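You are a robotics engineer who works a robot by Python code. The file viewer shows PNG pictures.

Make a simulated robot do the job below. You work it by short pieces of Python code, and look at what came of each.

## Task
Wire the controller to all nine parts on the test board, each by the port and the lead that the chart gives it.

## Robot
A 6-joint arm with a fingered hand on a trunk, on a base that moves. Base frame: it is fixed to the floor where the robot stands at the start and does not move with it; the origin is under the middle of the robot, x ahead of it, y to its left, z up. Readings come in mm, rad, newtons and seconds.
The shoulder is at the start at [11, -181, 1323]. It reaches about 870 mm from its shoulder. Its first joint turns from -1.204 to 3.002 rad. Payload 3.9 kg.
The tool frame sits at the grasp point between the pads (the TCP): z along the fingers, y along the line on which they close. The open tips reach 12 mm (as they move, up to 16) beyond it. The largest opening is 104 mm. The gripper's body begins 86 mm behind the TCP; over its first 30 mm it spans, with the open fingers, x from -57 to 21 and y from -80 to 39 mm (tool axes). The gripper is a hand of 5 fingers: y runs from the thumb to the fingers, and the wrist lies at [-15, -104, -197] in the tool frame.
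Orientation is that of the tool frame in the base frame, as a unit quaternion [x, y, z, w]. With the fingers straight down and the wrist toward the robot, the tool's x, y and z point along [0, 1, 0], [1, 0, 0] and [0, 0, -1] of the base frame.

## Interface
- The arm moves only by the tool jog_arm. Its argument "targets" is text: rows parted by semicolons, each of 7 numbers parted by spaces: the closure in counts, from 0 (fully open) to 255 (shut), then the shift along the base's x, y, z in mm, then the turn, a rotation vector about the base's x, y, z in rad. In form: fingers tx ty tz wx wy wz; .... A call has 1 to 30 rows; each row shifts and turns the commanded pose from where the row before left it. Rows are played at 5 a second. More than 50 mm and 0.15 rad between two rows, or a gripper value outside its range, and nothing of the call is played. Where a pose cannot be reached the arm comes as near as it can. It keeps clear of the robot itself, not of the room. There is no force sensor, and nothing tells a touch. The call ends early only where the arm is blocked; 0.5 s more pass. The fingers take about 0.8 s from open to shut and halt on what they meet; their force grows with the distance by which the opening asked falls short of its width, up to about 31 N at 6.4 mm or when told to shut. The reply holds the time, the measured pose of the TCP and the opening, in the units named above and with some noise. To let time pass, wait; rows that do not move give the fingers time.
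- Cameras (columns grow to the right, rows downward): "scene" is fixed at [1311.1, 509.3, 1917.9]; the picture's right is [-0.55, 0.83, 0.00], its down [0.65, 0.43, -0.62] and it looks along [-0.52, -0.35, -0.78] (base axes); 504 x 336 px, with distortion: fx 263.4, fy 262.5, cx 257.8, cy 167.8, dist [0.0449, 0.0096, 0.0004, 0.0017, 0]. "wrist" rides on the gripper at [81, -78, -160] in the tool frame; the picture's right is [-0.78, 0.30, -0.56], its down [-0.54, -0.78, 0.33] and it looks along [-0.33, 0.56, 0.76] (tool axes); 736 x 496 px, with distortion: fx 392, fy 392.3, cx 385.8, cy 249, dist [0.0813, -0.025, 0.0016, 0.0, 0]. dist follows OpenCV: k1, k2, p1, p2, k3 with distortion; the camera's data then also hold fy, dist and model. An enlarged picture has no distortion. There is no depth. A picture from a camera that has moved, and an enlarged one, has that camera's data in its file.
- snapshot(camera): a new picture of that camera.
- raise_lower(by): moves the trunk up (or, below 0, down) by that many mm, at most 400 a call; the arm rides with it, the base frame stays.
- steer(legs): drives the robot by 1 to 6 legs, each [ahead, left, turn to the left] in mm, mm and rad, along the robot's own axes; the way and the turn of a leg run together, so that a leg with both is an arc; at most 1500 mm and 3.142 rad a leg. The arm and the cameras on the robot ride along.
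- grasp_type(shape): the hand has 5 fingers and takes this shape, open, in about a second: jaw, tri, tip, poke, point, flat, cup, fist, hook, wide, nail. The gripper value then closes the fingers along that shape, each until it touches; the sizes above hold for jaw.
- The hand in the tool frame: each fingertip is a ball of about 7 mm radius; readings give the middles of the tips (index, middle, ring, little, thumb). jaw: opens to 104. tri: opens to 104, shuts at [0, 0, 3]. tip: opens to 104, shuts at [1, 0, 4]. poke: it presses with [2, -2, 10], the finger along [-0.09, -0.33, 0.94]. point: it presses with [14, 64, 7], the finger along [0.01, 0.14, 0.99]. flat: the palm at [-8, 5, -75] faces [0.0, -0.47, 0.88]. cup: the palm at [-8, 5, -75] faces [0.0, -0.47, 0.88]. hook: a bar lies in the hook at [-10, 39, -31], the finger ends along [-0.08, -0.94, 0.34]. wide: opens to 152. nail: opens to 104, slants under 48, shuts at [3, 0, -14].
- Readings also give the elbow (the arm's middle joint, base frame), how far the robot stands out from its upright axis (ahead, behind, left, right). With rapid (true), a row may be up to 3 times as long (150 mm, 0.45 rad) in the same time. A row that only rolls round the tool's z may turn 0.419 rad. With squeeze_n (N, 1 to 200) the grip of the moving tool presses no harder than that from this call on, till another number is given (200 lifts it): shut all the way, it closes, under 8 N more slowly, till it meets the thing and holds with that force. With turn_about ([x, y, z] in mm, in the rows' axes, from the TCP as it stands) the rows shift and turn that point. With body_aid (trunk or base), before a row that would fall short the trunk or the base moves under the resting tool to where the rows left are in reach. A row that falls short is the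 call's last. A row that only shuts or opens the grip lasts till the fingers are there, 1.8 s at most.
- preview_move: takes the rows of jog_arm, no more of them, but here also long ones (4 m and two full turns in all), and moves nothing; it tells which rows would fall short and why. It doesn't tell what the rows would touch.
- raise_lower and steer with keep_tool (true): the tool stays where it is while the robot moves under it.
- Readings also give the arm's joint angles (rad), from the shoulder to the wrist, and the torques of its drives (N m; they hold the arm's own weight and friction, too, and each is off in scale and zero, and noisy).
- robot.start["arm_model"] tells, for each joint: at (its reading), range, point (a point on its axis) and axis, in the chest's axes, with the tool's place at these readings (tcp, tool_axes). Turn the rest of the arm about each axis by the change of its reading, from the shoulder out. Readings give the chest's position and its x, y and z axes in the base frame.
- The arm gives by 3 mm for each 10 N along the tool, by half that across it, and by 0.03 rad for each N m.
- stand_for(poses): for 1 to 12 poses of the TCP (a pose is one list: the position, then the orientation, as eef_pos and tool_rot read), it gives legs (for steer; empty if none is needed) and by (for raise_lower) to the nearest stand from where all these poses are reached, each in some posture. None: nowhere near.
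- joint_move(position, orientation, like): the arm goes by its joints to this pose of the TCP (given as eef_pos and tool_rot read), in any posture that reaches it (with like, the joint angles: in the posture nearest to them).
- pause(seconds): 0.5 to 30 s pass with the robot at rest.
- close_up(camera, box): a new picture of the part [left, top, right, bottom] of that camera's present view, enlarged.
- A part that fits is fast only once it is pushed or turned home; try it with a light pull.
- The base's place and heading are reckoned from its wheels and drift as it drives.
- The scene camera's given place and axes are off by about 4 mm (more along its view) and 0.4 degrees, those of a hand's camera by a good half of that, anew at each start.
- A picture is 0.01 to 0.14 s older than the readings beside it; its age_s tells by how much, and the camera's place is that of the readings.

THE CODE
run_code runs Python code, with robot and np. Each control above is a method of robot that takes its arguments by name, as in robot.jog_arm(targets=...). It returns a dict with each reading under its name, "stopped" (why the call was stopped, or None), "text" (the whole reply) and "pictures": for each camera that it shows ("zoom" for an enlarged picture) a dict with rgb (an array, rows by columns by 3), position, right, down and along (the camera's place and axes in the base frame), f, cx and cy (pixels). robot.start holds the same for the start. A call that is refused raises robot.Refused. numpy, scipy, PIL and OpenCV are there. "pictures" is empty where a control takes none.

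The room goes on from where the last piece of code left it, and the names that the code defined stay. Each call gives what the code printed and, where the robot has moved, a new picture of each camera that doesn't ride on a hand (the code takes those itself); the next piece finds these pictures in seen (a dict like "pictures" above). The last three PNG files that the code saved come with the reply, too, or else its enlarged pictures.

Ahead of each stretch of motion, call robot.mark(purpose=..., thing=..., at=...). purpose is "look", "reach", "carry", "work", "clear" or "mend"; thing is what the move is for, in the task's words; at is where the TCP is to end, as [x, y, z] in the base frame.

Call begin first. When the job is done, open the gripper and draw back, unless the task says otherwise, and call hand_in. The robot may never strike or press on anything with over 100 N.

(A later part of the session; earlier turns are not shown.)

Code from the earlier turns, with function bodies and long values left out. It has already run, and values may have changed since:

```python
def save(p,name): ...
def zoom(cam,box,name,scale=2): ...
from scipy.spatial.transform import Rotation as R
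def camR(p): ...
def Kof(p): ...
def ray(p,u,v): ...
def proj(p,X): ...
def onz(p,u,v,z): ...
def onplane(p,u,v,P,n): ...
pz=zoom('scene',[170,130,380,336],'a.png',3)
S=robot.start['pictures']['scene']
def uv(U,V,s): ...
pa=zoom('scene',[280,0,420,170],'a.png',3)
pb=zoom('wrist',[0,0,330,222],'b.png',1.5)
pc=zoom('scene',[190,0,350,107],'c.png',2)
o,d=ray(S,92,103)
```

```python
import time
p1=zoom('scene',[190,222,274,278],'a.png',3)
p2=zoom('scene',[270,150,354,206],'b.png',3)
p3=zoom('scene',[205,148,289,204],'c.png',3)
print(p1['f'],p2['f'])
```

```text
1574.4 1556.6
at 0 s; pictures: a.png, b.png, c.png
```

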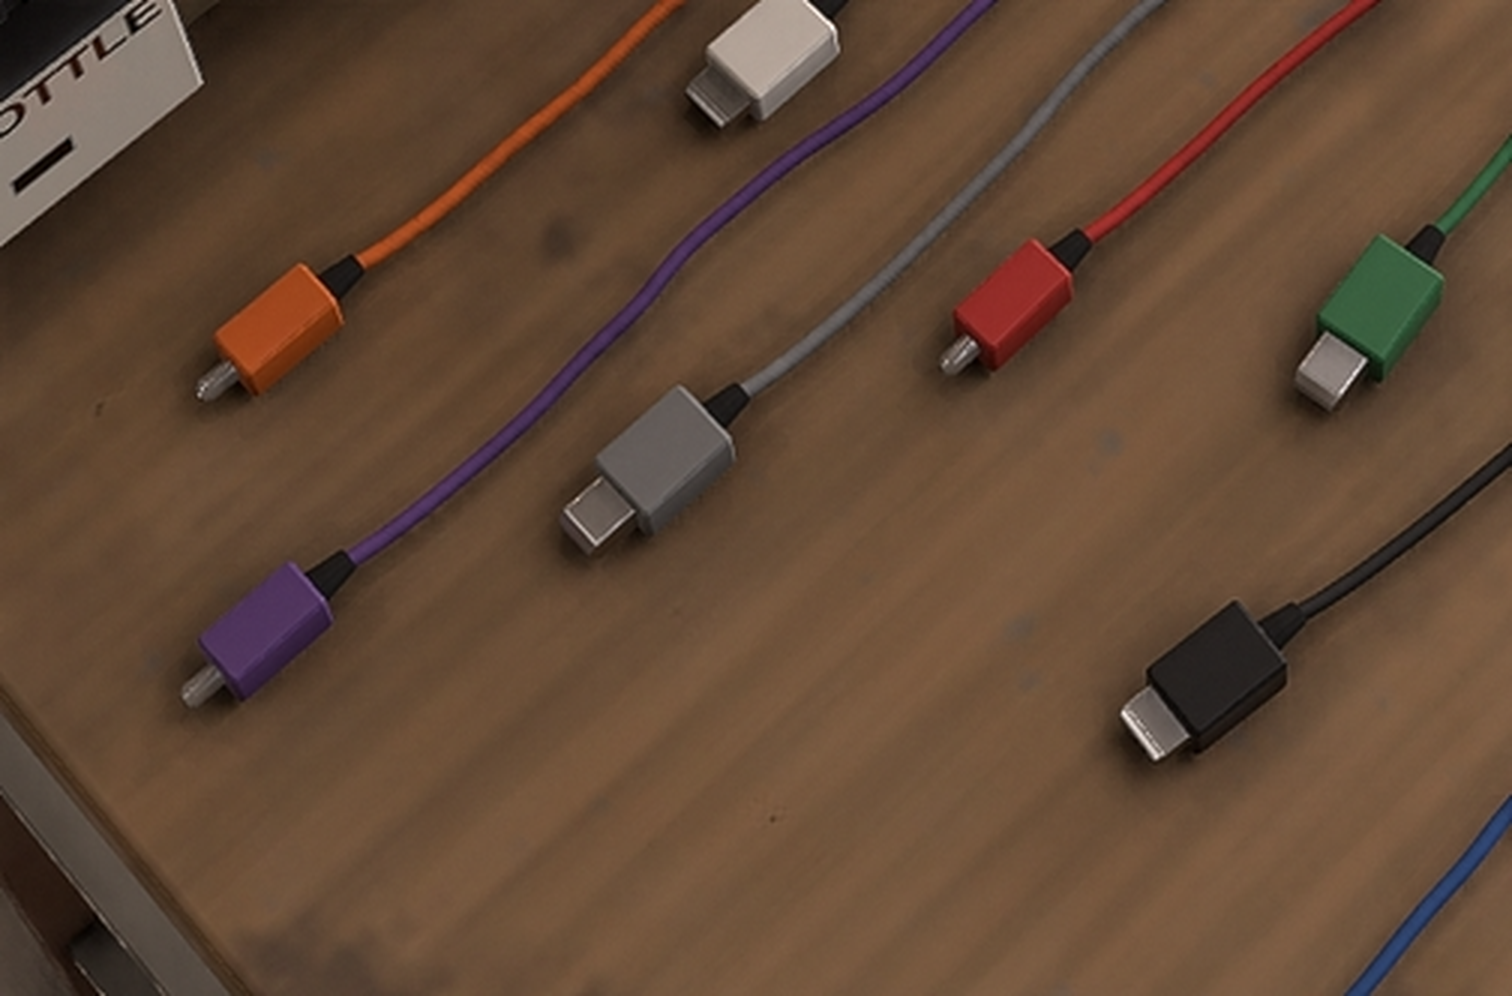

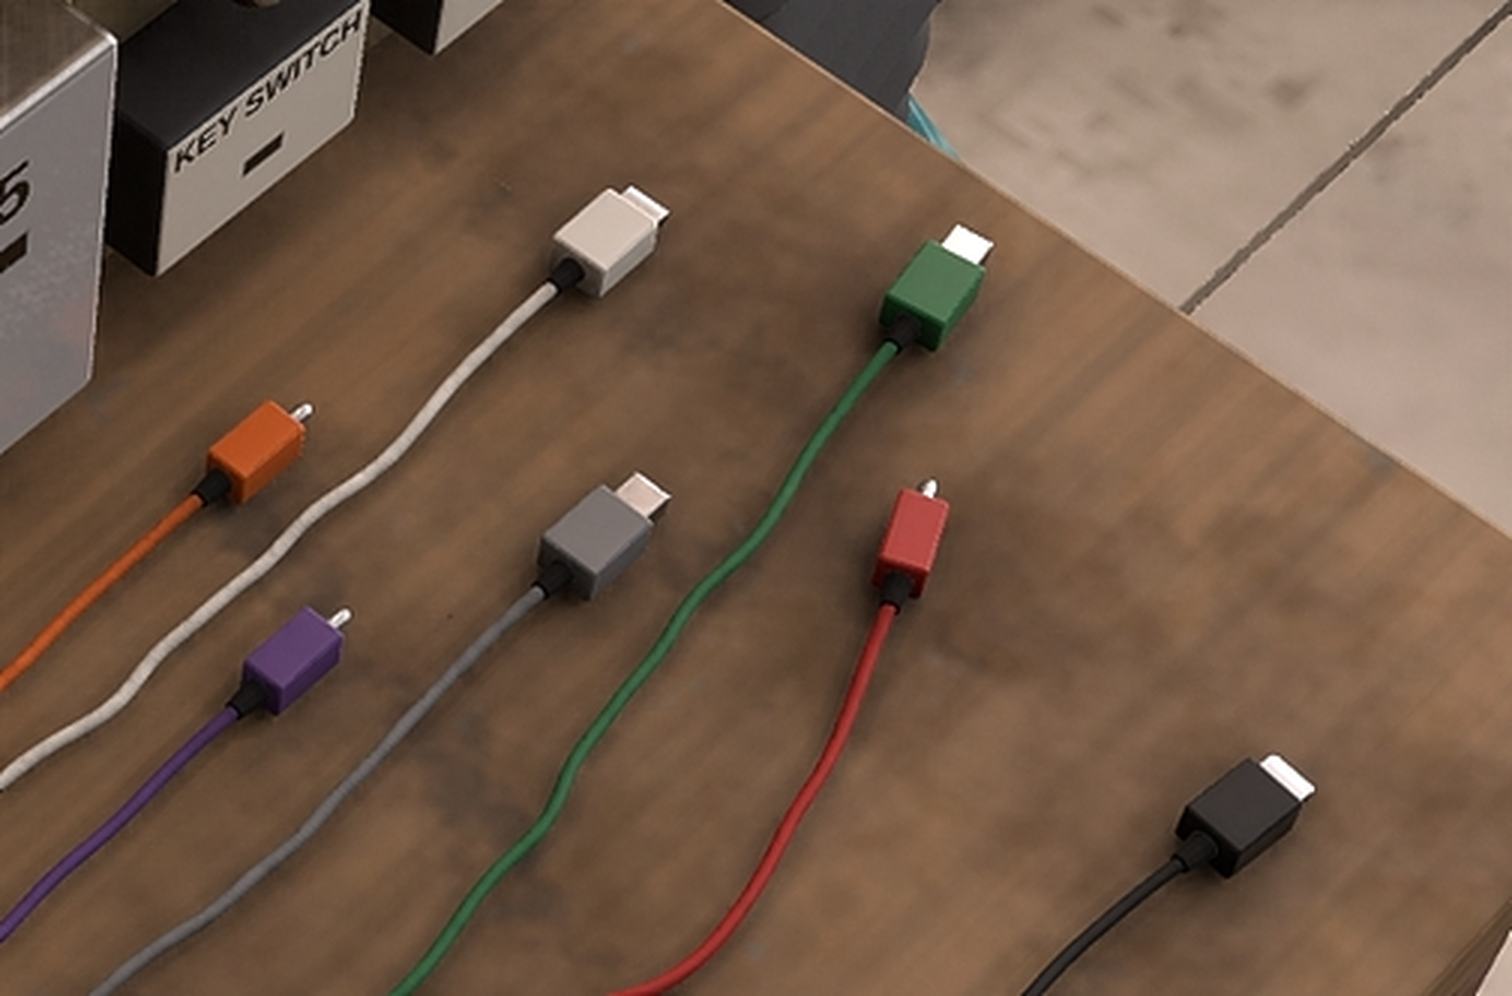

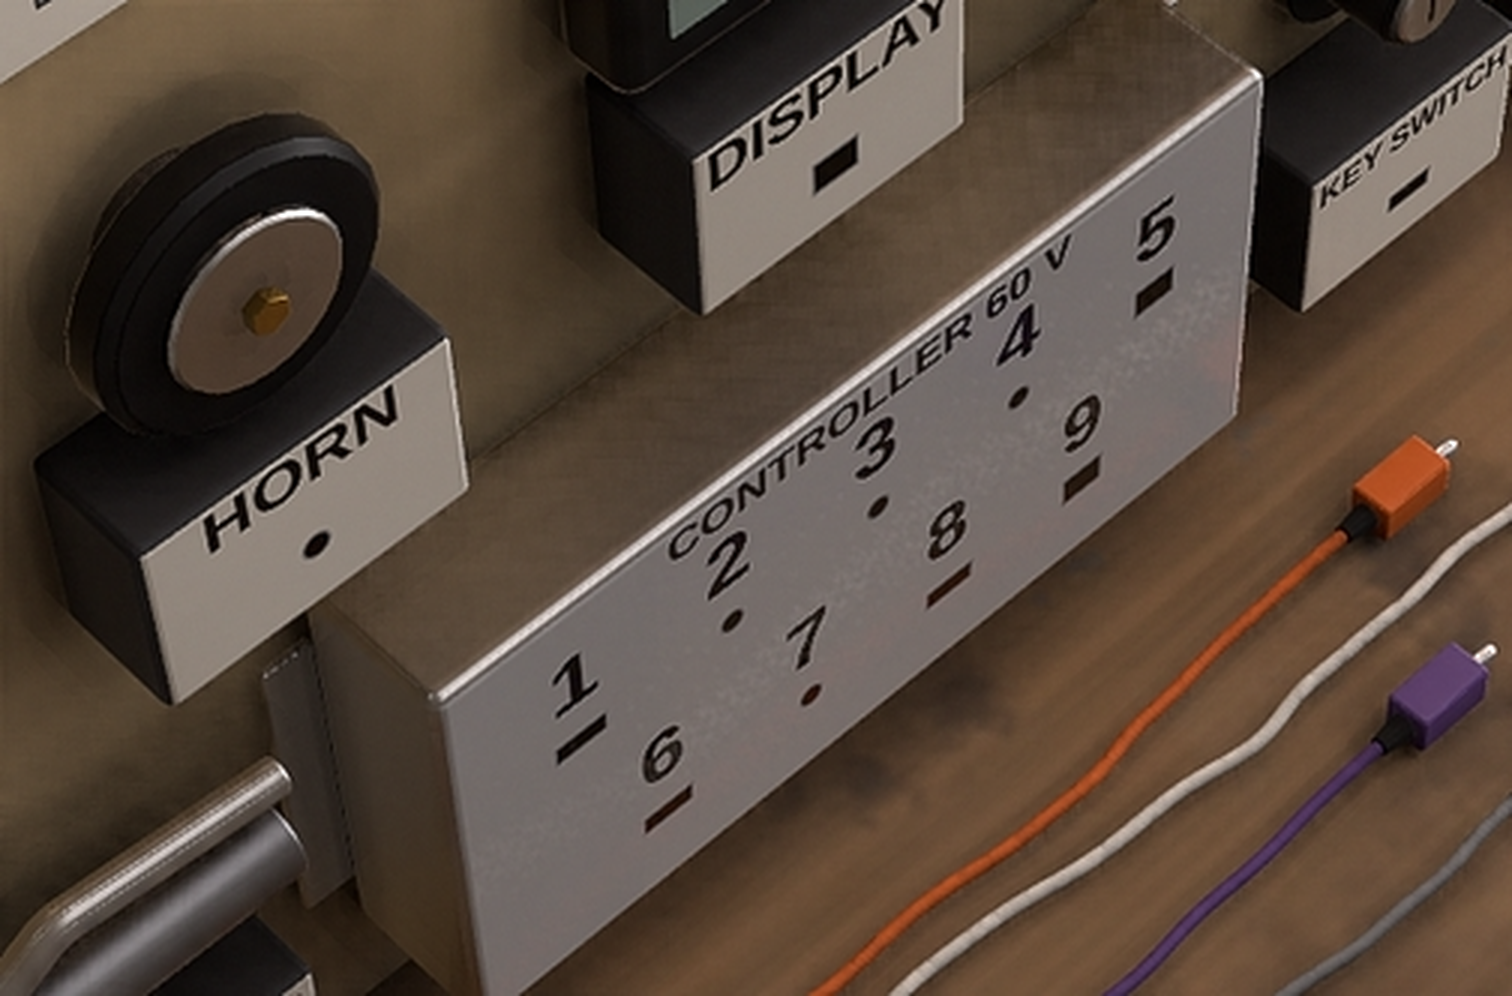

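```python
th=np.radians(-12.0); U_=np.array([np.cos(th),np.sin(th),0]); N_=np.array([-np.sin(th),np.cos(th),0]); Z_=np.array([0,0,1.])
def bn(X): X=np.array(X); return np.array([X@U_,X@N_,X[2]])
for nm,pts in dict(grey=[(598,460),(682,386),(735,441),(646,514)],orange=[(216,333),(301,264),(338,303),(252,373)],black=[(1147,672),(1237,601),(1287,657),(1197,732)],green=[(1319,316),(1384,234),(1445,279),(1378,364)]).items():
    P=[bn(onz(p1,*uv(U,V,3),893)) for U,V in pts]; print(nm,[round(np.linalg.norm(P[i]-P[(i+1)%4]),1) for i in range(4)],np.mean(P,0))
for nn in (255,265,275):
    print(nn,[bn(onplane(p3,*uv(U,V,3),N_*nn,N_)) for U,V in [(581,741),(732,621),(878,506),(1018,398),(1153,292),(668,808),(811,695),(948,585),(1081,480),(1238,412),(1260,78),(440,703)]])
print(bn(onz(pz,*uv(278,540,3),880)))
AM=robot.start['arm_model']
q0=np.array(AM['at']); JP=np.array(AM['point']); JA=np.array(AM['axis']); RNG=np.array(AM['range'])
print(np.array(AM['tool_axes']))
T0=np.array(AM['tcp']); Rt0=np.array(AM['tool_axes']).T
def fk(q,full=False):
    Rm=np.eye(3); t=np.zeros(3); pts=[];axs=[]
    for i in range(7):
        pts.append(Rm@JP[i]+t); axs.append(Rm@JA[i])
        if i==2: continue
        a=JA[i]/np.linalg.norm(JA[i]); Ri=R.from_rotvec(a*(q[i]-q0[i])).as_matrix()
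        t=Rm@(JP[i]-Ri@JP[i])+t; Rm=Rm@Ri
    if full: return Rm@T0+t,Rm@Rt0,np.array(pts),np.array(axs)
    return Rm@T0+t,Rm@Rt0
s=robot.start; C=np.array(s['chest axes']).T
p,Rm=fk(np.array(s['joint angles'])); print(C@p+s['chest position'], R.from_matrix(C@Rm).as_quat())
```

```text
grey [np.float64(24.6), np.float64(18.1), np.float64(25.1), np.float64(17.0)] [978.8 391.3 893. ]
orange [np.float64(24.0), np.float64(13.4), np.float64(24.2), np.float64(13.3)] [1022.1  305.7  893. ]
black [np.float64(25.0), np.float64(16.4), np.float64(25.4), np.float64(16.9)] [924.2 512.1 893. ]
green [np.float64(25.0), np.float64(17.6), np.float64(25.7), np.float64(17.5)] [838.6 478.2 893. ]
255 [array([798. , 255. , 970.5]), array([748. , 255. , 971.6]), array([697.9, 255. , 972.3]), array([648.1, 255. , 972. ]), array([598.3, 255. , 972.5]), array([773. , 255. , 913.9]), array([723. , 255. , 913.6]), array([673.2, 255. , 914.2]), array([623.2, 255. , 913.9]), array([560. , 255. , 886.8]), array([ 561.7,  255. , 1027.7]), array([ 836.6,  255. , 1026.6])]
265 [array([805.3, 265. , 988.9]), array([756.3, 265. , 990. ]), array([707.2, 265. , 990.6]), array([658.3, 265. , 990.3]), array([609.5, 265. , 990.8]), array([780.8, 265. , 933.3]), array([731.7, 265. , 933.1]), array([683. , 265. , 933.6]), array([634. , 265. , 933.4]), array([571.9, 265. , 906.8]), array([ 573.7,  265. , 1044.9]), array([ 843.2,  265. , 1043.9])]
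275 [array([ 812.6,  275. , 1007.3]), array([ 764.6,  275. , 1008.3]), array([ 716.5,  275. , 1009. ]), array([ 668.6,  275. , 1008.7]), array([ 620.7,  275. , 1009.1]), array([788.7, 275. , 952.8]), array([740.5, 275. , 952.6]), array([692.7, 275. , 953.1]), array([644.7, 275. , 952.8]), array([583.9, 275. , 926.8]), array([ 585.6,  275. , 1062.2]), array([ 849.8,  275. , 1061.2])]
[1106.3  218.3  880. ]
[[-0.  1. -0.]
 [ 1.  0.  0.]
 [ 0. -0. -1.]]
[ 425.4 -273.4 1004. ] [ 0.7  0.7 -0.  -0. ]
at 0 s; pictures: none, as the robot has not moved
```

```python
robot.mark(purpose='reach',thing='plug of the first lead',at=[426.7,-277.3,1003.1])
r=robot.grasp_type(shape='nail'); print(r['text'])
W=robot.snapshot(camera='wrist')['pictures']['wrist']; save(W,'a.png')
```

```text
time_s: 0.9
eef_pos: [426.6, -277.7, 1002.6]
tool_rot: [0.707, 0.708, 0.0, -0.001]
finger_gap: 103.3
shape: nail
fingertips: [[-0.5, 58.5, 2.8], [-8.6, -4.4, -41.9], [-25.2, -8.0, -49.2], [-36.1, -8.6, -56.3], [0.9, -58.7, 1.7]]
joint angles: [-0.857, 2.21, 0.0, 2.208, 0.094, -0.6, 2.131]
joint torques: [11.51, 7.07, -1.2, 1.46, -0.95, -0.29, 0.13]
elbow: [177.8, -445.8, 1426.5]
trunk travel left (down, up): [-425.0, 32.0]
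robot x, y, heading: [-1.9, -0.4, 0.002]
stands out: [494.0, 284.0, 284.0, 532.0]
chest position: [-28.3, -4.8, 1321.9]
chest axes: [[1.0, 0.0, -0.0041], [0.0, 1.0, 0.0033], [0.0041, -0.0033, 1.0]]
at 1 s; pictures: scene, a.png
```

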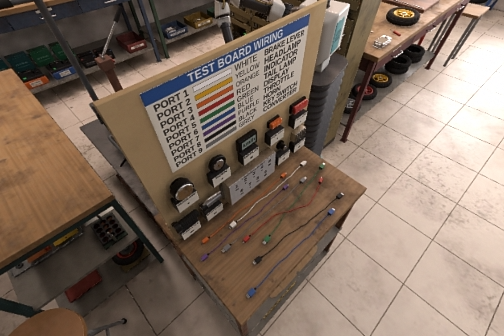

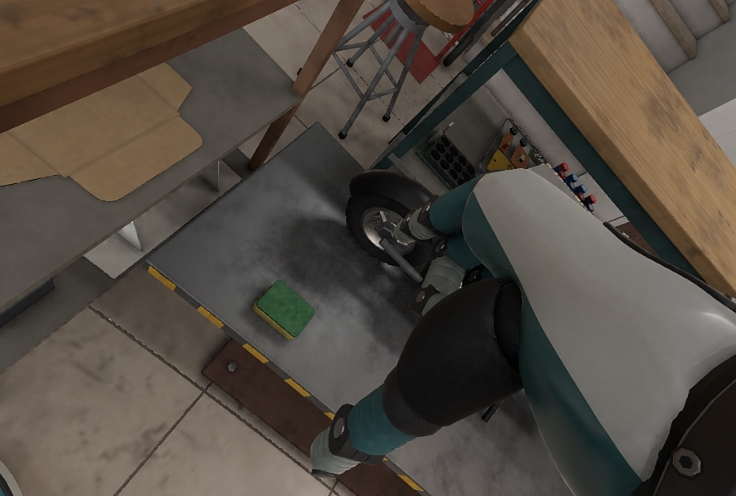

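```python
PL0={}
for nm,(a,b) in dict(orange=((418,540),(800,222)),white=((553,464),(897,163)),purple=((414,621),(810,278)),grey=((524,574),(893,246)),red=((620,531),(982,246)),green=((719,532),(988,176)),black=((674,633),(1072,322)),blue=((644,788),(1031,400))).items():
    PL0[nm]=[bn(onz(pz,*uv(*a,3),890)),bn(onz(pz,*uv(*b,3),890))]; print(nm,PL0[nm],round(np.linalg.norm(PL0[nm][0]-PL0[nm][1])))
SK0={}
for nm,(U,V) in dict(throttle=(354,497),brake=(466,405),headlamp=(337,357),horn=(500,238),display=(645,132),indicator=(770,39),key=(803,141),converter=(880,79)).items():
    SK0[nm]=bn(onplane(pz,*uv(U,V,3),N_*250,N_))
SK0['tail']=bn(onplane(pa,*uv(473,706,3),N_*250,N_))
for i,u in enumerate([798,748,698,648,598]): SK0[str(i+1)]=np.array([u,255,972.])
for i,u in enumerate([773,723,673,623]): SK0[str(i+6)]=np.array([u,255,914.])
print(SK0)
IDX=[0,1,3,4,5,6]
def ik(p,Rm,q,it=60):
    q=q.copy()
    for k in range(it):
        pp,RR,pts,ax=fk(q,True)
        e=np.r_[p-pp,200*R.from_matrix(Rm@RR.T).as_rotvec()]
        if np.linalg.norm(e)<0.05: return q,True
        J=np.array([np.r_[np.cross(ax[i],pp-pts[i]),200*ax[i]] for i in IDX]).T
        dq=J.T@np.linalg.solve(J@J.T+25*np.eye(6),e); m=np.abs(dq).max()
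        if m>0.3: dq*=0.3/m
        q[IDX]+=dq
    return q,False
def margin(q): return min(min(q[i]-RNG[i,0],RNG[i,1]-q[i]) for i in IDX)
def graspR(d,typ,tilt):
    d=np.array(d,float); d/=np.linalg.norm(d); t=np.radians(tilt)
    z=d*np.sin(t)-Z_*np.cos(t); x=d*np.cos(t)+Z_*np.sin(t)
    if typ=='B': x=-x
    return np.array([x,np.cross(z,x),z]).T
pp,RR,pts,ax=fk(q0,True); print(pts, np.linalg.norm(pts[3]-pts[1]),np.linalg.norm(pts[5]-pts[3]),np.linalg.norm(pts[6]-pts[5]))
print((pts[5]-pp)@RR,(pts[6]-pp)@RR,ax[6]@RR)
```

```text
orange [array([1023.2,  305.4,  890. ]), array([548.3, 304.6, 890. ])] 475
white [array([897. , 331.8, 890. ]), array([420.1, 323.2, 890. ])] 477
purple [array([1067.1,  357.9,  890. ]), array([591.4, 356.8, 890. ])] 476
grey [array([978.8, 389.8, 890. ]), array([504.8, 388.2, 890. ])] 474
red [array([897. , 417.5, 890. ]), array([442.2, 449.3, 890. ])] 456
green [array([838.2, 476.2, 890. ]), array([366.7, 399.5, 890. ])] 478
black [array([924.5, 510.7, 890. ]), array([452.5, 562.3, 890. ])] 475
blue [array([1020.9,  577.7,  890. ]), array([548.1, 584.6, 890. ])] 473
{'throttle': array([1042.4,  250. ,  916.4]), 'brake': array([923. , 250. , 921.5]), 'headlamp': array([1012.5,  250. , 1106.1]), 'horn': array([ 859.4,  250. , 1106.5]), 'display': array([ 703.8,  250. , 1107. ]), 'indicator': array([ 552. ,  250. , 1109.7]), 'key': array([486.8, 250. , 918.2]), 'converter': array([365.9, 250. , 920.3]), 'tail': array([ 395.6,  250. , 1106.7]), '1': array([798., 255., 972.]), '2': array([748., 255., 972.]), '3': array([698., 255., 972.]), '4': array([648., 255., 972.]), '5': array([598., 255., 972.]), '6': array([773., 255., 914.]), '7': array([723., 255., 914.]), '8': array([673., 255., 914.]), '9': array([623., 255., 914.])}
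[[  39.1 -107.2    1.4]
 [  39.1 -176.9    1.7]
 [  83.9 -256.4   40.8]
 [ 207.9 -441.9  109.6]
 [ 255.4 -415.1   24.1]
 [ 350.2 -284.2 -117.9]
 [ 383.5 -284.4 -161.6]] 332.20603546594396 311.24721685502664 54.94196938588932
[ -15.1 -104.5 -197.3] [ -15.   -71.4 -153.4] [0.  0.6 0.8]
at 1 s; pictures: none, as the robot has not moved
```

```python
np.set_printoptions(precision=2,suppress=True,linewidth=170)
# fast analytic-ish: position IK for wrist by (q1,q2,q4), then wrist angles numerically
def rot(a,t):
    a=a/np.linalg.norm(a); K=np.array([[0,-a[2],a[1]],[a[2],0,-a[0]],[-a[1],a[0],0]]); return np.eye(3)+np.sin(t)*K+(1-np.cos(t))*K@K
def fk(q,full=False):
    Rm=np.eye(3); t=np.zeros(3); pts=[];axs=[]
    for i in range(7):
        pts.append(Rm@JP[i]+t); axs.append(Rm@JA[i])
        if i==2: continue
        Ri=rot(JA[i],q[i]-q0[i]); t=Rm@(JP[i]-Ri@JP[i])+t; Rm=Rm@Ri
    if full: return Rm@T0+t,Rm@Rt0,np.array(pts),np.array(axs)
    return Rm@T0+t,Rm@Rt0
def chestT(u,n,phi,zc):
    # in bench coords; phi = turn to left from facing the board
    h=-np.pi/2+phi; Cm=rot(Z_,h); return np.array([u,n,zc])+Cm@np.array([-26.3,-4.4,0]),Cm
def solve(st,p,Rm,qs):
    c,Cm=chestT(*st); return ik(Cm.T@(p-c),Cm.T@Rm,qs)
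def pathik(st,poses,qs,N=4):
    out=[]; c,Cm=chestT(*st); q=qs.copy()
    for p,Rm in poses:
        p1,R1=Cm.T@(p-c),Cm.T@Rm; pa_,Ra=fk(q); w=R.from_matrix(R1@Ra.T).as_rotvec()
        for k in range(1,N+1):
            q,ok=ik(pa_+(p1-pa_)*k/N,R.from_rotvec(w*k/N).as_matrix()@Ra,q,25)
        out.append((q.copy(),ok))
    return out
eu,en=np.array([1.,0,0]),np.array([0,1.,0])
for st in [(800,930,0,1322),(800,930,0,1200),(750,930,0.5,1322),(750,930,0.5,1200),(700,930,0.9,1250)]:
    print('stand',st)
    c,Cm=chestT(*st)
    for typ,pk,sk in [('A',PL0['white'][0],SK0['brake']),('A',PL0['black'][0],SK0['8']),('B',PL0['orange'][1],SK0['indicator']),('B',PL0['black'][1],SK0['6'])]:
        tl=35 if typ=='A' else 50
        res=pathik(st,[(pk,graspR(eu if typ=='A' else -eu,typ,tl)),(sk+en*16,graspR(-en,typ,tl))],q0)
        print(' ',typ,[(np.degrees(q[IDX]).round().astype(int).tolist(),ok,round(margin(q),2)) for q,ok in res])
```

```text
stand (800, 930, 0, 1322)
  A [([-90, 195, 50, -68, -18, 281], True, np.float64(-1.9)), ([-111, 215, 18, 114, -75, 171], False, np.float64(-1.18))]
  A [([-79, 205, 98, -17, -49, 236], True, np.float64(-1.11)), ([-89, 198, 66, 95, -45, 195], True, np.float64(-0.89))]
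  B [([-92, 185, 69, 63, -48, 96], True, np.float64(-0.66)), ([-61, 160, 63, -112, -46, 186], True, np.float64(-0.24))]
  B [([-85, 159, 122, 22, -84, 126], True, np.float64(-0.33)), ([-89, 184, 51, -74, -36, 164], True, np.float64(-0.64))]
stand (800, 930, 0, 1200)
  A [([-69, 199, 67, -72, -20, 293], True, np.float64(-2.1)), ([-103, 218, 10, 122, -83, 160], False, np.float64(-1.24))]
  A [([-51, 219, 112, -26, -46, 263], True, np.float64(-1.59)), ([-68, 202, 82, 105, -40, 189], True, np.float64(-0.96))]
  B [([-71, 186, 88, 65, -46, 95], True, np.float64(-0.68)), ([-47, 162, 66, -125, -47, 202], True, np.float64(-0.53))]
  B [([-63, 148, 139, 21, -88, 112], True, np.float64(-0.01)), ([-69, 185, 67, -77, -36, 169], True, np.float64(-0.66))]
stand (750, 930, 0.5, 1322)
  A [([-84, 167, 77, -30, -32, 240], True, np.float64(-1.19)), ([-107, 197, 22, 124, -74, 176], False, np.float64(-0.88))]
  A [([-81, 183, 111, -5, -61, 229], True, np.float64(-0.99)), ([-80, 172, 90, 82, -48, 217], True, np.float64(-0.78))]
  B [([-84, 157, 92, 54, -59, 112], True, np.float64(-0.32)), ([-20, 96, 113, 86, -11, -59], False, np.float64(0.53))]
  B [([-92, 134, 133, 23, -99, 137], True, np.float64(-0.46)), ([-81, 153, 77, -54, -42, 134], True, np.float64(-0.27))]
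stand (750, 930, 0.5, 1200)
  A [([-64, 164, 93, -30, -26, 235], True, np.float64(-1.11)), ([-83, 200, 46, 131, -71, 176], True, np.float64(-0.93))]
  A [([-58, 184, 127, -7, -55, 232], True, np.float64(-1.04)), ([-61, 171, 104, 86, -51, 209], True, np.float64(-0.65))]
  B [([-63, 151, 108, 54, -65, 102], True, np.float64(-0.07)), ([1, 99, 114, 91, -29, -53], False, np.float64(0.52))]
  B [([-69, 96, 149, 3, -115, 95], True, np.float64(-0.09)), ([-60, 147, 91, -59, -31, 131], True, np.float64(-0.0))]
stand (700, 930, 0.9, 1250)
  A [([-67, 134, 102, -16, -38, 211], True, np.float64(-0.67)), ([-82, 180, 61, 127, -66, 189], True, np.float64(-0.58))]
  A [([-70, 158, 129, 0, -69, 220], True, np.float64(-0.84)), ([-61, 139, 111, 72, -66, 220], True, np.float64(-0.83))]
  B [([-63, 117, 112, 43, -81, 103], True, np.float64(0.05)), ([-13, 62, 150, 60, -77, -21], False, np.float64(-0.11))]
  B [([-90, 94, 148, 11, -116, 127], True, np.float64(-0.42)), ([-55, 107, 100, -45, -31, 91], True, np.float64(0.19))]
at 1 s; pictures: none, as the robot has not moved
```

```python
JAn=np.array([a/np.linalg.norm(a) if np.linalg.norm(a)>0 else a for a in JA])
KS=[np.array([[0,-a[2],a[1]],[a[2],0,-a[0]],[-a[1],a[0],0]]) for a in JAn]
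def bfk(Q):
    n=len(Q); Rm=np.tile(np.eye(3),(n,1,1)); t=np.zeros((n,3)); pts=[];axs=[]
    for i in range(7):
        pts.append(Rm@JP[i]+t); axs.append(Rm@JAn[i])
        if i==2: continue
        d=Q[:,i]-q0[i]; Ri=np.eye(3)+np.sin(d)[:,None,None]*KS[i]+(1-np.cos(d))[:,None,None]*(KS[i]@KS[i])
        t=np.einsum('nij,nj->ni',Rm,JP[i]-Ri@JP[i])+t; Rm=Rm@Ri
    return Rm@T0+t,Rm@Rt0,np.stack(pts,1),np.stack(axs,1)
def bik(P,Rs,Q,it=30,lam=25):
    Q=Q.copy()
    for k in range(it+1):
        pp,RR,pts,ax=bfk(Q)
        e=np.c_[P-pp,200*R.from_matrix(Rs@RR.transpose(0,2,1)).as_rotvec()]
        J=np.concatenate([np.cross(ax[:,IDX],pp[:,None]-pts[:,IDX]),200*ax[:,IDX]],2).transpose(0,2,1)
        if k==it: break
        dq=(J.transpose(0,2,1)@np.linalg.solve(J@J.transpose(0,2,1)+lam*np.eye(6),e[:,:,None]))[:,:,0]
        m=np.abs(dq).max(1,keepdims=True); Q[:,IDX]+=dq*np.minimum(1,0.4/np.maximum(m,1e-9))
    return Q,np.linalg.norm(e,axis=1)<0.5,np.linalg.svd(J,compute_uv=False)[:,-1]
def bmargin(Q): return np.minimum(Q[:,IDX]-RNG[IDX,0],RNG[IDX,1]-Q[:,IDX]).min(1)
rng=np.random.default_rng(0)
def allsol(st,p,Rm,n=60):
    c,Cm=chestT(*st); Q=rng.uniform(RNG[:,0],RNG[:,1],(n,7))
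    Q,ok,sv=bik(np.tile(Cm.T@(p-c),(n,1)),np.tile(Cm.T@Rm,(n,1,1)),Q,40)
    mid=RNG.mean(1); Q=(Q-mid+np.pi)%(2*np.pi)-np.pi+mid; m=bmargin(Q); out=[]
    for q,o,mm,s_ in zip(Q,ok,m,sv):
        if o and mm>-0.2 and not any(np.abs(q-x[0]).max()<0.05 for x in out): out.append((q,mm,s_))
    return out
fmt=lambda L:[(np.degrees(q[IDX]).round().astype(int).tolist(),round(float(m),2),int(s_)) for q,m,s_ in sorted(L,key=lambda x:-x[0][1])]
for st in [(1000,930,0,1300),(1000,930,0.5,1300),(800,930,1.0,1300),(700,930,1.57,1300),(700,930,2.0,1300)]:
    print('stand',st)
    print('  Apick',fmt(allsol(st,np.array([900,400,890.]),graspR(eu,'A',35))))
    print('  Ains ',fmt(allsol(st,np.array([700,271,950.]),graspR(-en,'A',35))))
    print('  Bpick',fmt(allsol(st,np.array([500,400,890.]),graspR(-eu,'B',50))))
    print('  Bins ',fmt(allsol(st,np.array([600,271,950.]),graspR(-en,'B',50))))
```

```text
stand (1000, 930, 0, 1300)
  Apick [([15, 14, 82, -133, 60, -177], -0.08, 78), ([14, -2, 97, 27, -71, 13], 0.37, 95)]
  Ains  [([35, 8, 76, 151, 78, -84], 0.23, 101), ([36, -4, 61, -44, -69, 109], 0.34, 86)]
  Bpick [([15, 34, 83, 170, 57, 168], -0.11, 92), ([16, 18, 74, -30, -50, -5], 0.71, 73)]
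  Bins  [([58, 32, 5, -98, 70, 12], 0.05, 8), ([64, 31, -6, -100, 69, 6], -0.15, 8), ([48, 30, 44, 75, -73, -135], 0.65, 34), ([73, 29, -1, 71, -69, -159], -0.05, 33)]
stand (1000, 930, 0.5, 1300)
  Apick [([-70, 135, 116, 145, 47, 26], -0.06, 73), ([-71, 119, 97, -63, -33, -138], -0.09, 41), ([-20, 61, 97, -117, 24, -135], 0.64, 28), ([-22, 45, 115, 31, -38, 63], 0.51, 70)]
  Ains  [([-65, 139, 82, -112, 47, 7], 0.02, 61), ([-63, 126, 103, 44, -59, -155], 0.05, 78), ([7, 55, 92, -173, 91, -52], -0.15, 73), ([7, 35, 91, -13, -89, 128], 0.45, 81)]
  Bpick [([-56, 100, 92, -163, 58, -103], 0.01, 0)]
  Bins  [([-72, 108, 47, -128, -59, 177], -0.11, 25), ([-62, 94, 68, 45, 46, -20], 0.07, 18), ([-26, 85, 60, 169, -43, -157], -0.09, 22), ([-23, 70, 54, -18, 48, 13], 0.75, 20)]
stand (800, 930, 1.0, 1300)
  Apick [([-71, 134, 122, 170, 63, 28], -0.11, 48), ([-72, 104, 113, -30, -51, -164], -0.1, 46), ([-34, 78, 118, -173, 45, -46], -0.16, 42), ([-34, 45, 118, -7, -45, 112], 0.45, 49)]
  Ains  [([-52, 115, 95, -116, 71, 15], 0.25, 43), ([-48, 96, 115, 45, -89, -155], 0.3, 27), ([-19, 80, 99, -145, 99, -9], 0.27, 34), ([-20, 59, 109, 14, -110, 172], -0.0, 26)]
  Bpick []
  Bins  []
stand (700, 930, 1.57, 1300)
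  Apick []
  Ains  []
  Bpick []
  Bins  []
stand (700, 930, 2.0, 1300)
  Apick []
  Ains  []
  Bpick []
  Bins  [([162, 156, 78, -144, 107, 25], -0.15, 95), ([163, 139, 91, 23, -116, -148], -0.02, 76)]
at 1 s; pictures: none, as the robot has not moved
```

```python
TASK=[('orange',0,'3'),('orange',1,'indicator'),('white',0,'brake'),('white',1,'1'),('purple',0,'horn'),('purple',1,'7'),('grey',0,'9'),('grey',1,'converter'),('black',0,'8'),('black',1,'key'),('blue',0,'throttle'),('blue',1,'6'),('red',0,'4'),('red',1,'tail'),('green',0,'display'),('green',1,'5')]
qseed=np.radians([20,10,0,85,0,-65,5.])
def evalst(sts,task,tA=35,tB=48):
    nm,e,sk=task; typ='AB'[e]; tl=(tA,tB)[e]; d=eu if e==0 else -eu
    cs=[chestT(*s_) for s_ in sts]; c=np.array([x[0] for x in cs]); Cm=np.array([x[1] for x in cs])
    pk=PL0[nm][e]; ins=SK0[sk]+en*16; R0_=graspR(d,typ,tl); sg=-1 if e==0 else 1
    Q=np.tile(qseed,(len(sts),1)); M=np.full(len(sts),9.); SV=np.full(len(sts),999.)
    for k,s_ in enumerate(np.linspace(0,1,7)):
        p=pk+(ins-pk)*s_+np.array([0,50,40])*np.sin(np.pi*s_); Rm=rot(Z_,sg*np.pi/2*s_)@R0_
        Q,ok,sv=bik(np.einsum('nji,nj->ni',Cm,p-c),Cm.transpose(0,2,1)@Rm,Q,25 if k==0 else 12)
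        M=np.minimum(M,np.where(ok,bmargin(Q),-1)); SV=np.minimum(SV,sv)
    return M,SV
us=np.arange(600,1451,50)
for phi in (-0.3,0,0.3):
  for zc in (1200,1300):
    sts=[(u,935,phi,zc) for u in us]; print('phi',phi,'zc',zc); print(' '*20,' '.join('%4d'%u for u in us))
    for t in TASK:
        M,SV=evalst(sts,t); print('%-20s'%(t[0]+str(t[1])+t[2]),' '.join(('%4d'%min(m*300,s_) if m>0 else '   .') for m,s_ in zip(M,SV)))
```

```text
.    .    4   48   30    .    .    .    .    .    .    .
red1tail                .    .    .    .    .    .    .    .    .    .    .    .    .    .    .    .    .    .
green0display           .    .    .    .    .    .    .    .    .   24   59   59   40    .    .    .    .    .
green15                 .    .    .    7   53   52   26    .    .    .    .    .    .    .    .    .    .    .
phi 0 zc 1200
                      600  650  700  750  800  850  900  950 1000 1050 1100 1150 1200 1250 1300 1350 1400 1450
orange03                .    .    .    .    .    .    .    .   18   58   93   91   86   73   49    .    .    .
orange1indicator        .    .    .   11   48   80   69   52   22    .    .    .    .    .    .    .    .    .
white0brake             .    .    .    .    .    .    .    .    .    .   27   55   79   66   48    0    .    .
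white11                 .    .    .    .   16   60   81   77   70   56   16    .    .    .    .    .    .    .
purple0horn             .    .    .    .    .    .    .    .    .    .   13   70   79   76   73   70   67   49
purple17                .    .    .    .    .   19   69   85   83   72   56   28    .    .    .    .    .    .
grey09                  .    .    .    .    .    .    .    .   27   78   79   75   54    .    .    .    .    .
grey1converter          .    .    .   23   14    .    .    .    .    .    .    .    .    .    .    .    .    .
black08                 .    .    .    .    .    .    .    .   53   53   50   38    .    .    .    .    .    .
black1key               .    .    .    2   46   35    .    .    .    .    .    .    .    .    .    .    .    .
blue0throttle           .    .    .    .    .    .    .    .    .    .    .    .    .    .    .    .    .    .
blue16                  .    .    .    .    .    .   33   31   32    .    .    .    .    .    .    .    .    .
red04                   .    .    .    .    .    .    .   46   73   70   67   64   57   49    .    .    .    .
red1tail                .    .    9   56   49   14    .    .    .    .    .    .    .    .    .    .    .    .
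green0display           .    .    .    .    .    .    .   39   48   47   38    .    .    .    .    .    .    .
green15                 .    .   53   78   74   70   66   62   52   20    .    .    .    .    .    .    .    .
phi 0 zc 1300
                      600  650  700  750  800  850  900  950 1000 1050 1100 1150 1200 1250 1300 1350 1400 1450
orange03                .    .    .    .    .    .    .    .   30   67   86   82   73   55    .    .    .    .
orange1indicator        .    .    .   25   59   62   61   53   24    .    .    .    .    .    .    .    .    .
white0brake             .    .    .    .    .    .    .    .    .   10   38   63   62   44    .    .    .    .
white11                 .    .    .    .   28   62   57   49   34    .    .    .    .    .    .    .    .    .
purple0horn             .    .    .    .    .    .    .    .    .    .   19   72   90   88   83   75   64   47
purple17                .    .    .    .    .   36   72   72   66   51   20    .    .    .    .    .    .    .
grey09                  .    .    .    .    .    .    .    5   43   71   61   41    .    .    .    .    .    .
grey1converter          .    .   12    .    .    .    .    .    .    .    .    .    .    .    .    .    .    .
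black08                 .    .    .    .    .    .    .    4   71   75   71   61   41    .    .    .    .    .
black1key               .    .    .   39   54   28    .    .    .    .    .    .    .    .    .    .    .    .
blue0throttle           .    .    .    .    .    .    .    .    .    .    .    .    6   49   49   27    .    .
blue16                  .    .    .    .    .    .   67   77   69   53   31    9    .    .    .    .    .    .
red04                   .    .    .    .    .    .    1   58   88   86   82   73   55    .    .    .    .    .
red1tail                .    .   34   68   51   16    .    .    .    .    .    .    .    .    .    .    .    .
green0display           .    .    .    .    .    .    .   40   70   67   64   57   43   33   34    .    .    .
green15                 .    7   63   77   77   75   72   57   33    .    .    .    .    .    .    .    .    .
phi 0.3 zc 1200
                      600  650  700  750  800  850  900  950 1000 1050 1100 1150 1200 1250 1300 1350 1400 1450
orange03                .    .    .    .    .    .   40   85   76   63   47    .    .    .    .    .    .    .
orange1indicator        0   40   61   50   31    .    .    .    .    .    .    .    .    .    .    .    .    .
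white0brake             .    .    .    .    .    .    .   24   58   67   55   28    .    .    .    .    .    .
white11                 .    .   36   81   71   56   33    .    .    .    .    .    .    .    .    .    .    .
purple0horn             .    .    .    .    .    .    .    .   29   42   30   23   21    .    .    .    .    .
purple17                .    .    .   35   77   67   55   30    .    .    .    .    .    .    .    .    .    .
grey09                  .    .    .    .    .    .   43   67   51   23    .    .    .    .    .    .    .    .
grey1converter         14   44    .    .    .    .    .    .    .    .    .    .    .    .    .    .    .    .
black08                 .    .    .    .    .    .   12   10    0    .    .    .    .    .    .    .    .    .
black1key               .    .    3    .    .    .    .    .    .    .    .    .    .    .    .    .    .    .
blue0throttle           .    .    .    .    .    .    .    .    .    .    .    .    .    .    .    .    .    .
blue16                  .    .    .    .    .    .    .    .    .    .    .    .    .    .    .    .    .    .
red04                   .    .    .    .    .   43   61   47   21    .    .    .    .    .    .    .    .    .
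red1tail               20    .    .    .    .    .    .    .    .    .    .    .    .    .    .    .    .    .
green0display           .    .    .    .    .   35   13    .    .    .    .    .    .    .    .    .    .    .
green15                57   65   51   24    .    .    .    .    .    .    .    .    .    .    .    .    .    .
phi 0.3 zc 1300
                      600  650  700  750  800  850  900  950 1000 1050 1100 1150 1200 1250 1300 1350 1400 1450
orange03                .    .    .    .    .   14   50   92   90   85   75   62   41    .    .    .    .    .
orange1indicator       13   50   69   60   45    .    .    .    .    .    .    .    .    .    .    .    .    .
white0brake             .    .    .    .    .    .    7   38   66   76   68   60   50   35   16    .    .    .
white11                 .    5   47   86   86   81   69   48   16    .    .    .    .    .    .    .    .    .
purple0horn             .    .    .    .    .    .    .    .   34   82   75   62   45    .    .    .    .    .
purple17                .    .   15   52   81   77   71   64   50   23    .    .    .    .    .    .    .    .
grey09                  .    .    .    .    .   17   58   87   80   68   49    .    .    .    .    .    .    .
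grey1converter         33   60   46   33   10    .    .    .    .    .    .    .    .    .    .    .    .    .
black08                 .    .    .    .    .    .   41   71   60   37    .    .    .    .    .    .    .    .
black1key               .   14   61   33    .    .    .    .    .    .    .    .    .    .    .    .    .    .
blue0throttle           .    .    .    .    .    .    .    .    .    .    0   35    7    .    .    .    .    .
blue16                  .    .    .    .   16   69   55   21    .    .    .    .    .    .    .    .    .    .
red04                   .    .    .    .    2   57   81   73   58   31    .    .    .    .    .    .    .    .
red1tail               41   11    .    .    .    .    .    .    .    .    .    .    .    .    .    .    .    .
green0display           .    .    .    .    .   40   53   44    .    .    .    .    .    .    .    .    .    .
green15                68   83   75   61   34    .    .    .    .    .    .    .    .    .    .    .    .    .
at 1 s; pictures: none, as the robot has not moved
```

```python
def rows_txt(rows): return '; '.join('%d %.3f %.3f %.3f %.5f %.5f %.5f'%(int(round(r_[0])),*r_[1:]) for r_ in rows)
rows=[[37*(k+1),0,8,8,0.122,0,0] for k in range(5)]
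print(robot.preview_move(targets=rows_txt(rows))['text'])
robot.mark(purpose='look',thing='yellow lead, behind the test board',at=[427,-238,1043])
r=robot.jog_arm(targets=rows_txt(rows)); print(r['text']); print(r['pictures'].keys())
W=robot.snapshot(camera='wrist')['pictures']['wrist']; save(W,'a.png')
```

```text
would fall short: row 4, 5 (row 4: the arm can't take that pose from this posture; short by 4.0 mm and 0.052 rad; another posture of the arm reaches the last pose; with body_aid the robot looks for a place from which the rows are in reach)
fingertips at the last pose, as now bent (base frame): [[484.0, -234.0, 1041.0], [422.0, -267.0, 1073.0], [418.0, -285.0, 1070.0], [417.0, -297.0, 1069.0], [367.0, -235.0, 1042.0]]
time_s: 3.2
eef_pos: [425.8, -247.2, 1033.7]
tool_rot: [0.69, 0.69, 0.154, -0.154]
finger_gap: 43.7
shape: nail
fingertips: [[1.8, 29.3, -14.9], [-8.5, -4.2, -47.3], [-25.2, -6.9, -55.0], [-36.0, -8.4, -61.8], [0.8, -28.4, -15.4]]
joint angles: [-0.768, 1.979, 0.0, 2.059, -0.312, -0.138, 2.573]
joint torques: [9.78, 9.05, -1.62, 1.97, -0.46, -0.31, 0.06]
elbow: [123.8, -486.2, 1396.6]
out of reach, approached as far as the arm can: row 4 (row 4: the arm can't take that pose from this posture; short by 5.0 mm and 0.052 rad)
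joints allow a turn about the tool's z of: [0.0, 0.0]
trunk travel left (down, up): [-425.0, 32.0]
robot x, y, heading: [-1.9, -0.4, 0.002]
stands out: [494.0, 284.0, 284.0, 567.0]
chest position: [-28.5, -5.2, 1321.9]
chest axes: [[1.0, 0.0, -0.0039], [0.0, 1.0, 0.0036], [0.0039, -0.0036, 1.0]]
dict_keys([])
at 3 s; pictures: scene, a.png
```

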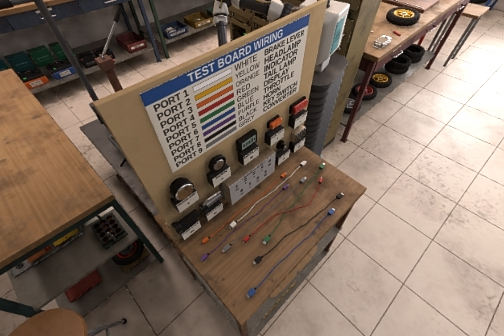

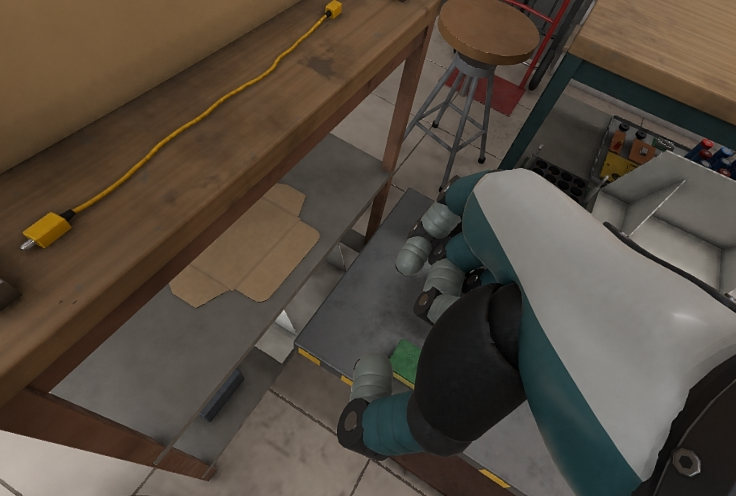

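```python
W1=W; r1=r
py=zoom('wrist',[0,180,200,315],'a.png',2)
py2=zoom('wrist',[270,0,450,121],'b.png',2)
print(bn(onz(W1,47,229,890)),bn(onz(W1,333,9,890)))
print('board foot line',[bn(onz(W1,u,v,880)) for u,v in [(0,172),(150,85),(300,0)]])
print('rear edge',[bn(onz(W1,u,v,880)) for u,v in [(0,378),(250,162),(430,8)]])
print('brace',bn(onz(W1,20,297,880)),bn(onz(W1,400,2,880)))
```

```text
[449.68 130.51 890.  ] [919.94 160.68 890.  ]
board foot line [array([471.07, 217.38, 880.  ]), array([638.52, 221.19, 880.  ]), array([917.47, 217.56, 880.  ])]
rear edge [array([355.19,  59.38, 880.  ]), array([615.61,  65.82, 880.  ]), array([1063.4 ,   62.66,  880.  ])]
brace [400.42 101.89 880.  ] [1039.09  107.43  880.  ]
at 3 s; pictures: a.png, b.png
```

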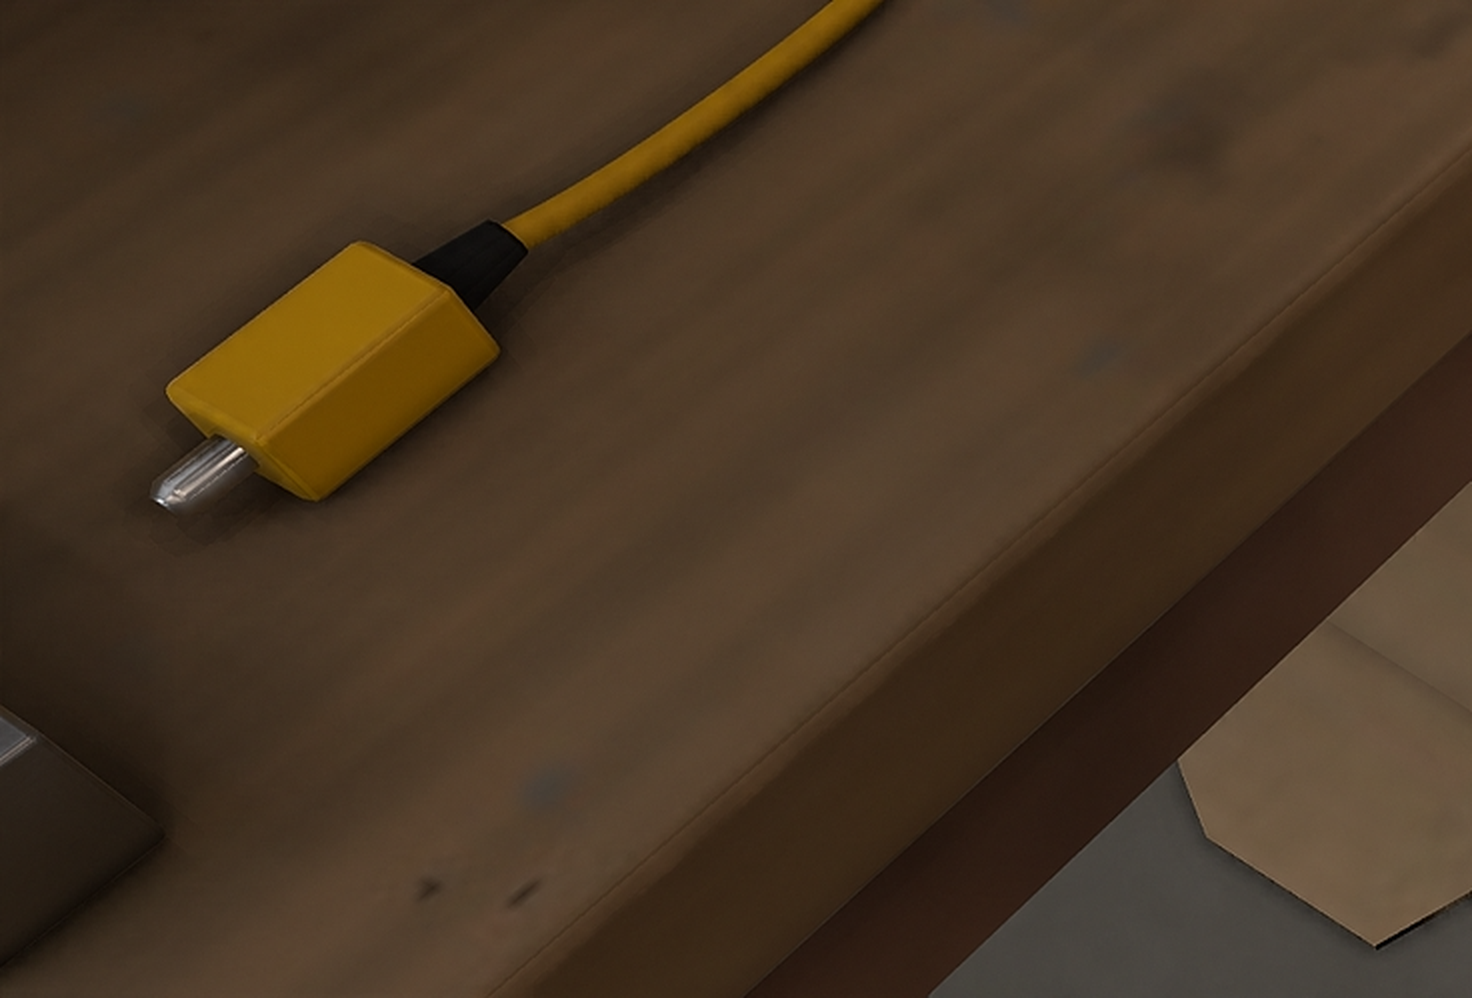

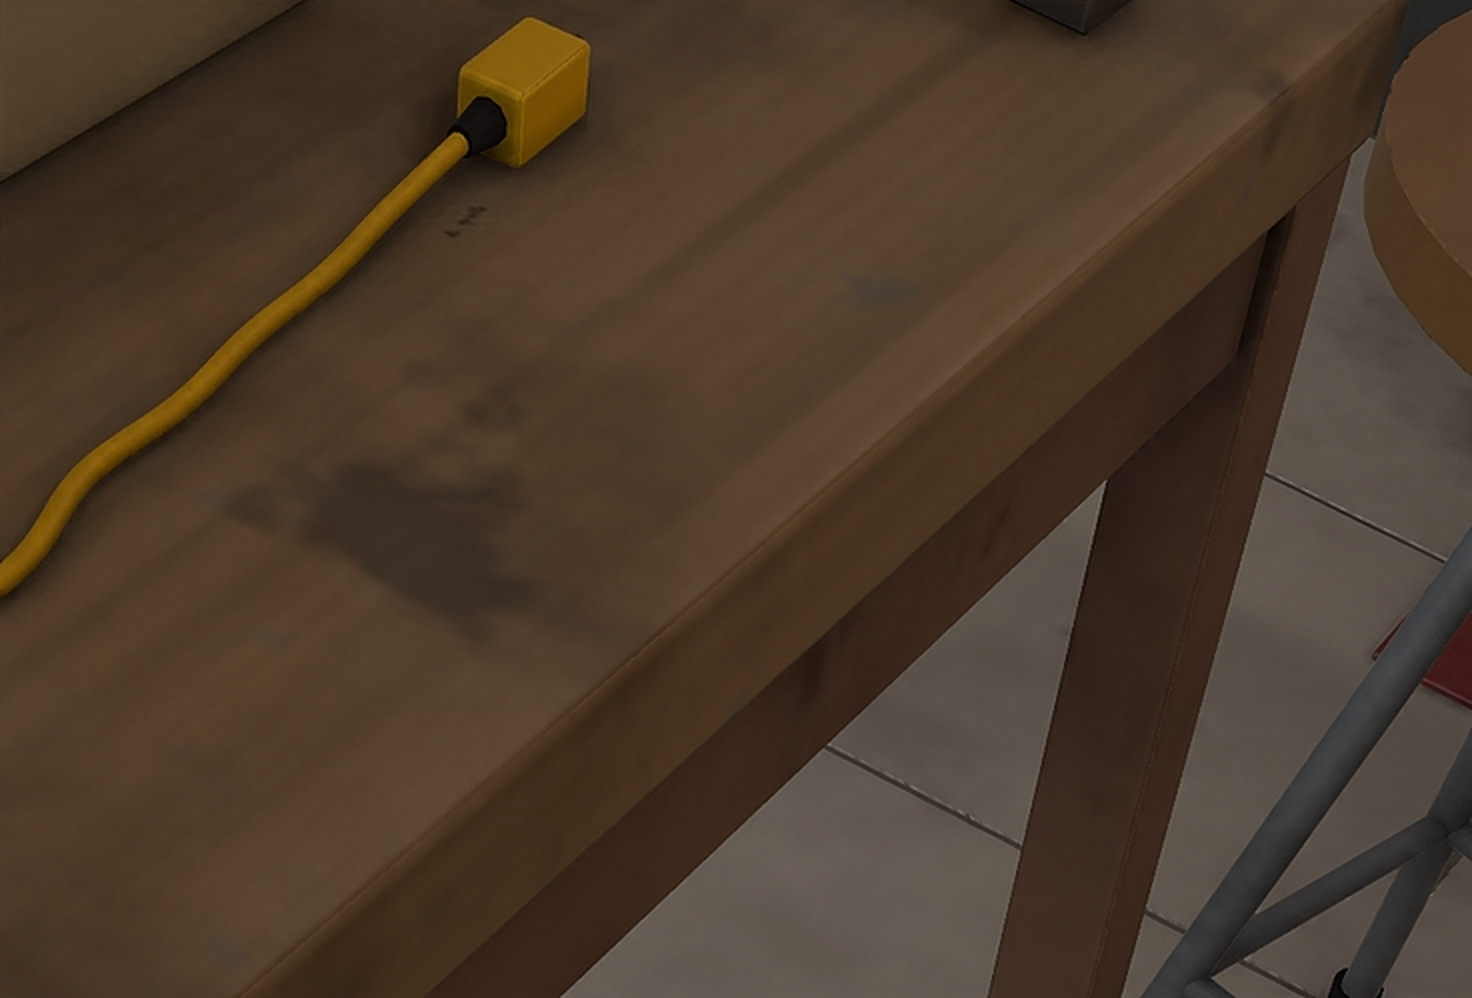

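```python
for U,V in [(166,391),(358,240),(450,289),(259,442)]: print(bn(onz(py,*uv(U,V,2),894)))
for U,V in [(316,502),(500,350)]: print(bn(onz(py,*uv(U,V,2),880)))
print(bn(onz(py,*uv(163,835,2),880)))
YP=np.array([450,130,888.]); dY=np.array([-1,-0.05,0])
for st in [(0,0,np.radians(102),1322),(0,0,np.radians(102),1250),(0,-150,np.radians(130),1300),(0,200,np.radians(90),1300),(0,300,np.radians(60),1300)]:
    print(st)
    for tl in (0,15,35): print('  ',tl,fmt(allsol(st,YP,graspR(dY,'A',tl),100)))
```

```text
[437.08 136.86 894.  ]
[461.86 138.91 894.  ]
[462.86 125.88 894.  ]
[438.01 124.07 894.  ]
[438.11 125.44 880.  ]
[463.23 127.32 880.  ]
[402.38 102.75 880.  ]
(0, 0, np.float64(1.7802358370342162), 1322)
   0 [([23, -8, 75, -151, 90, 104], 0.23, 102), ([22, -24, 85, 13, -97, -70], -0.02, 98)]
   15 [([33, -6, 58, -146, 95, 109], 0.3, 81), ([32, -19, 71, 24, -102, -60], 0.07, 88)]
   35 [([54, -4, 11, -139, 90, 106], 0.16, 12), ([62, -4, -5, -138, 84, 100], -0.12, 11), ([68, -13, -1, 42, -85, -67], -0.06, 28), ([49, -13, 37, 39, -101, -55], 0.17, 30)]
(0, 0, np.float64(1.7802358370342162), 1250)
   0 [([26, -9, 84, -151, 100, 110], 0.22, 106), ([26, -27, 93, 11, -108, -66], -0.07, 88)]
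   15 [([35, -7, 68, -145, 104, 117], 0.19, 95), ([34, -21, 81, 24, -113, -54], 0.04, 96)]
   35 [([47, -5, 38, -138, 105, 120], 0.17, 55), ([45, -14, 58, 41, -114, -43], 0.02, 63)]
(0, -150, np.float64(2.2689280275926285), 1300)
   0 [([25, 5, 78, -145, 81, 127], 0.33, 103), ([24, -11, 90, 18, -89, -47], 0.21, 103)]
   15 [([32, 7, 63, -135, 85, 129], 0.5, 90), ([30, -5, 80, 33, -94, -39], 0.32, 100)]
   35 [([43, 9, 35, -125, 88, 126], 0.47, 51), ([41, 1, 58, 51, -96, -34], 0.32, 60)]
(0, 200, np.float64(1.5707963267948966), 1300)
   0 [([24, 5, 78, -137, 102, 94], 0.23, 110), ([23, -9, 93, 31, -113, -76], 0.04, 93)]
   15 [([33, 4, 62, -138, 109, 98], 0.11, 90), ([32, -8, 78, 36, -118, -68], -0.05, 96)]
   35 [([49, 3, 26, -142, 110, 98], 0.09, 36), ([46, -6, 47, 40, -119, -64], -0.07, 44)]
(0, 300, np.float64(1.0471975511965976), 1300)
   0 [([43, -13, 45, -155, 103, 70], 0.16, 60), ([42, -25, 56, 18, -109, -99], -0.04, 66)]
   15 []
   35 []
at 3 s; pictures: none, as the robot has not moved
```

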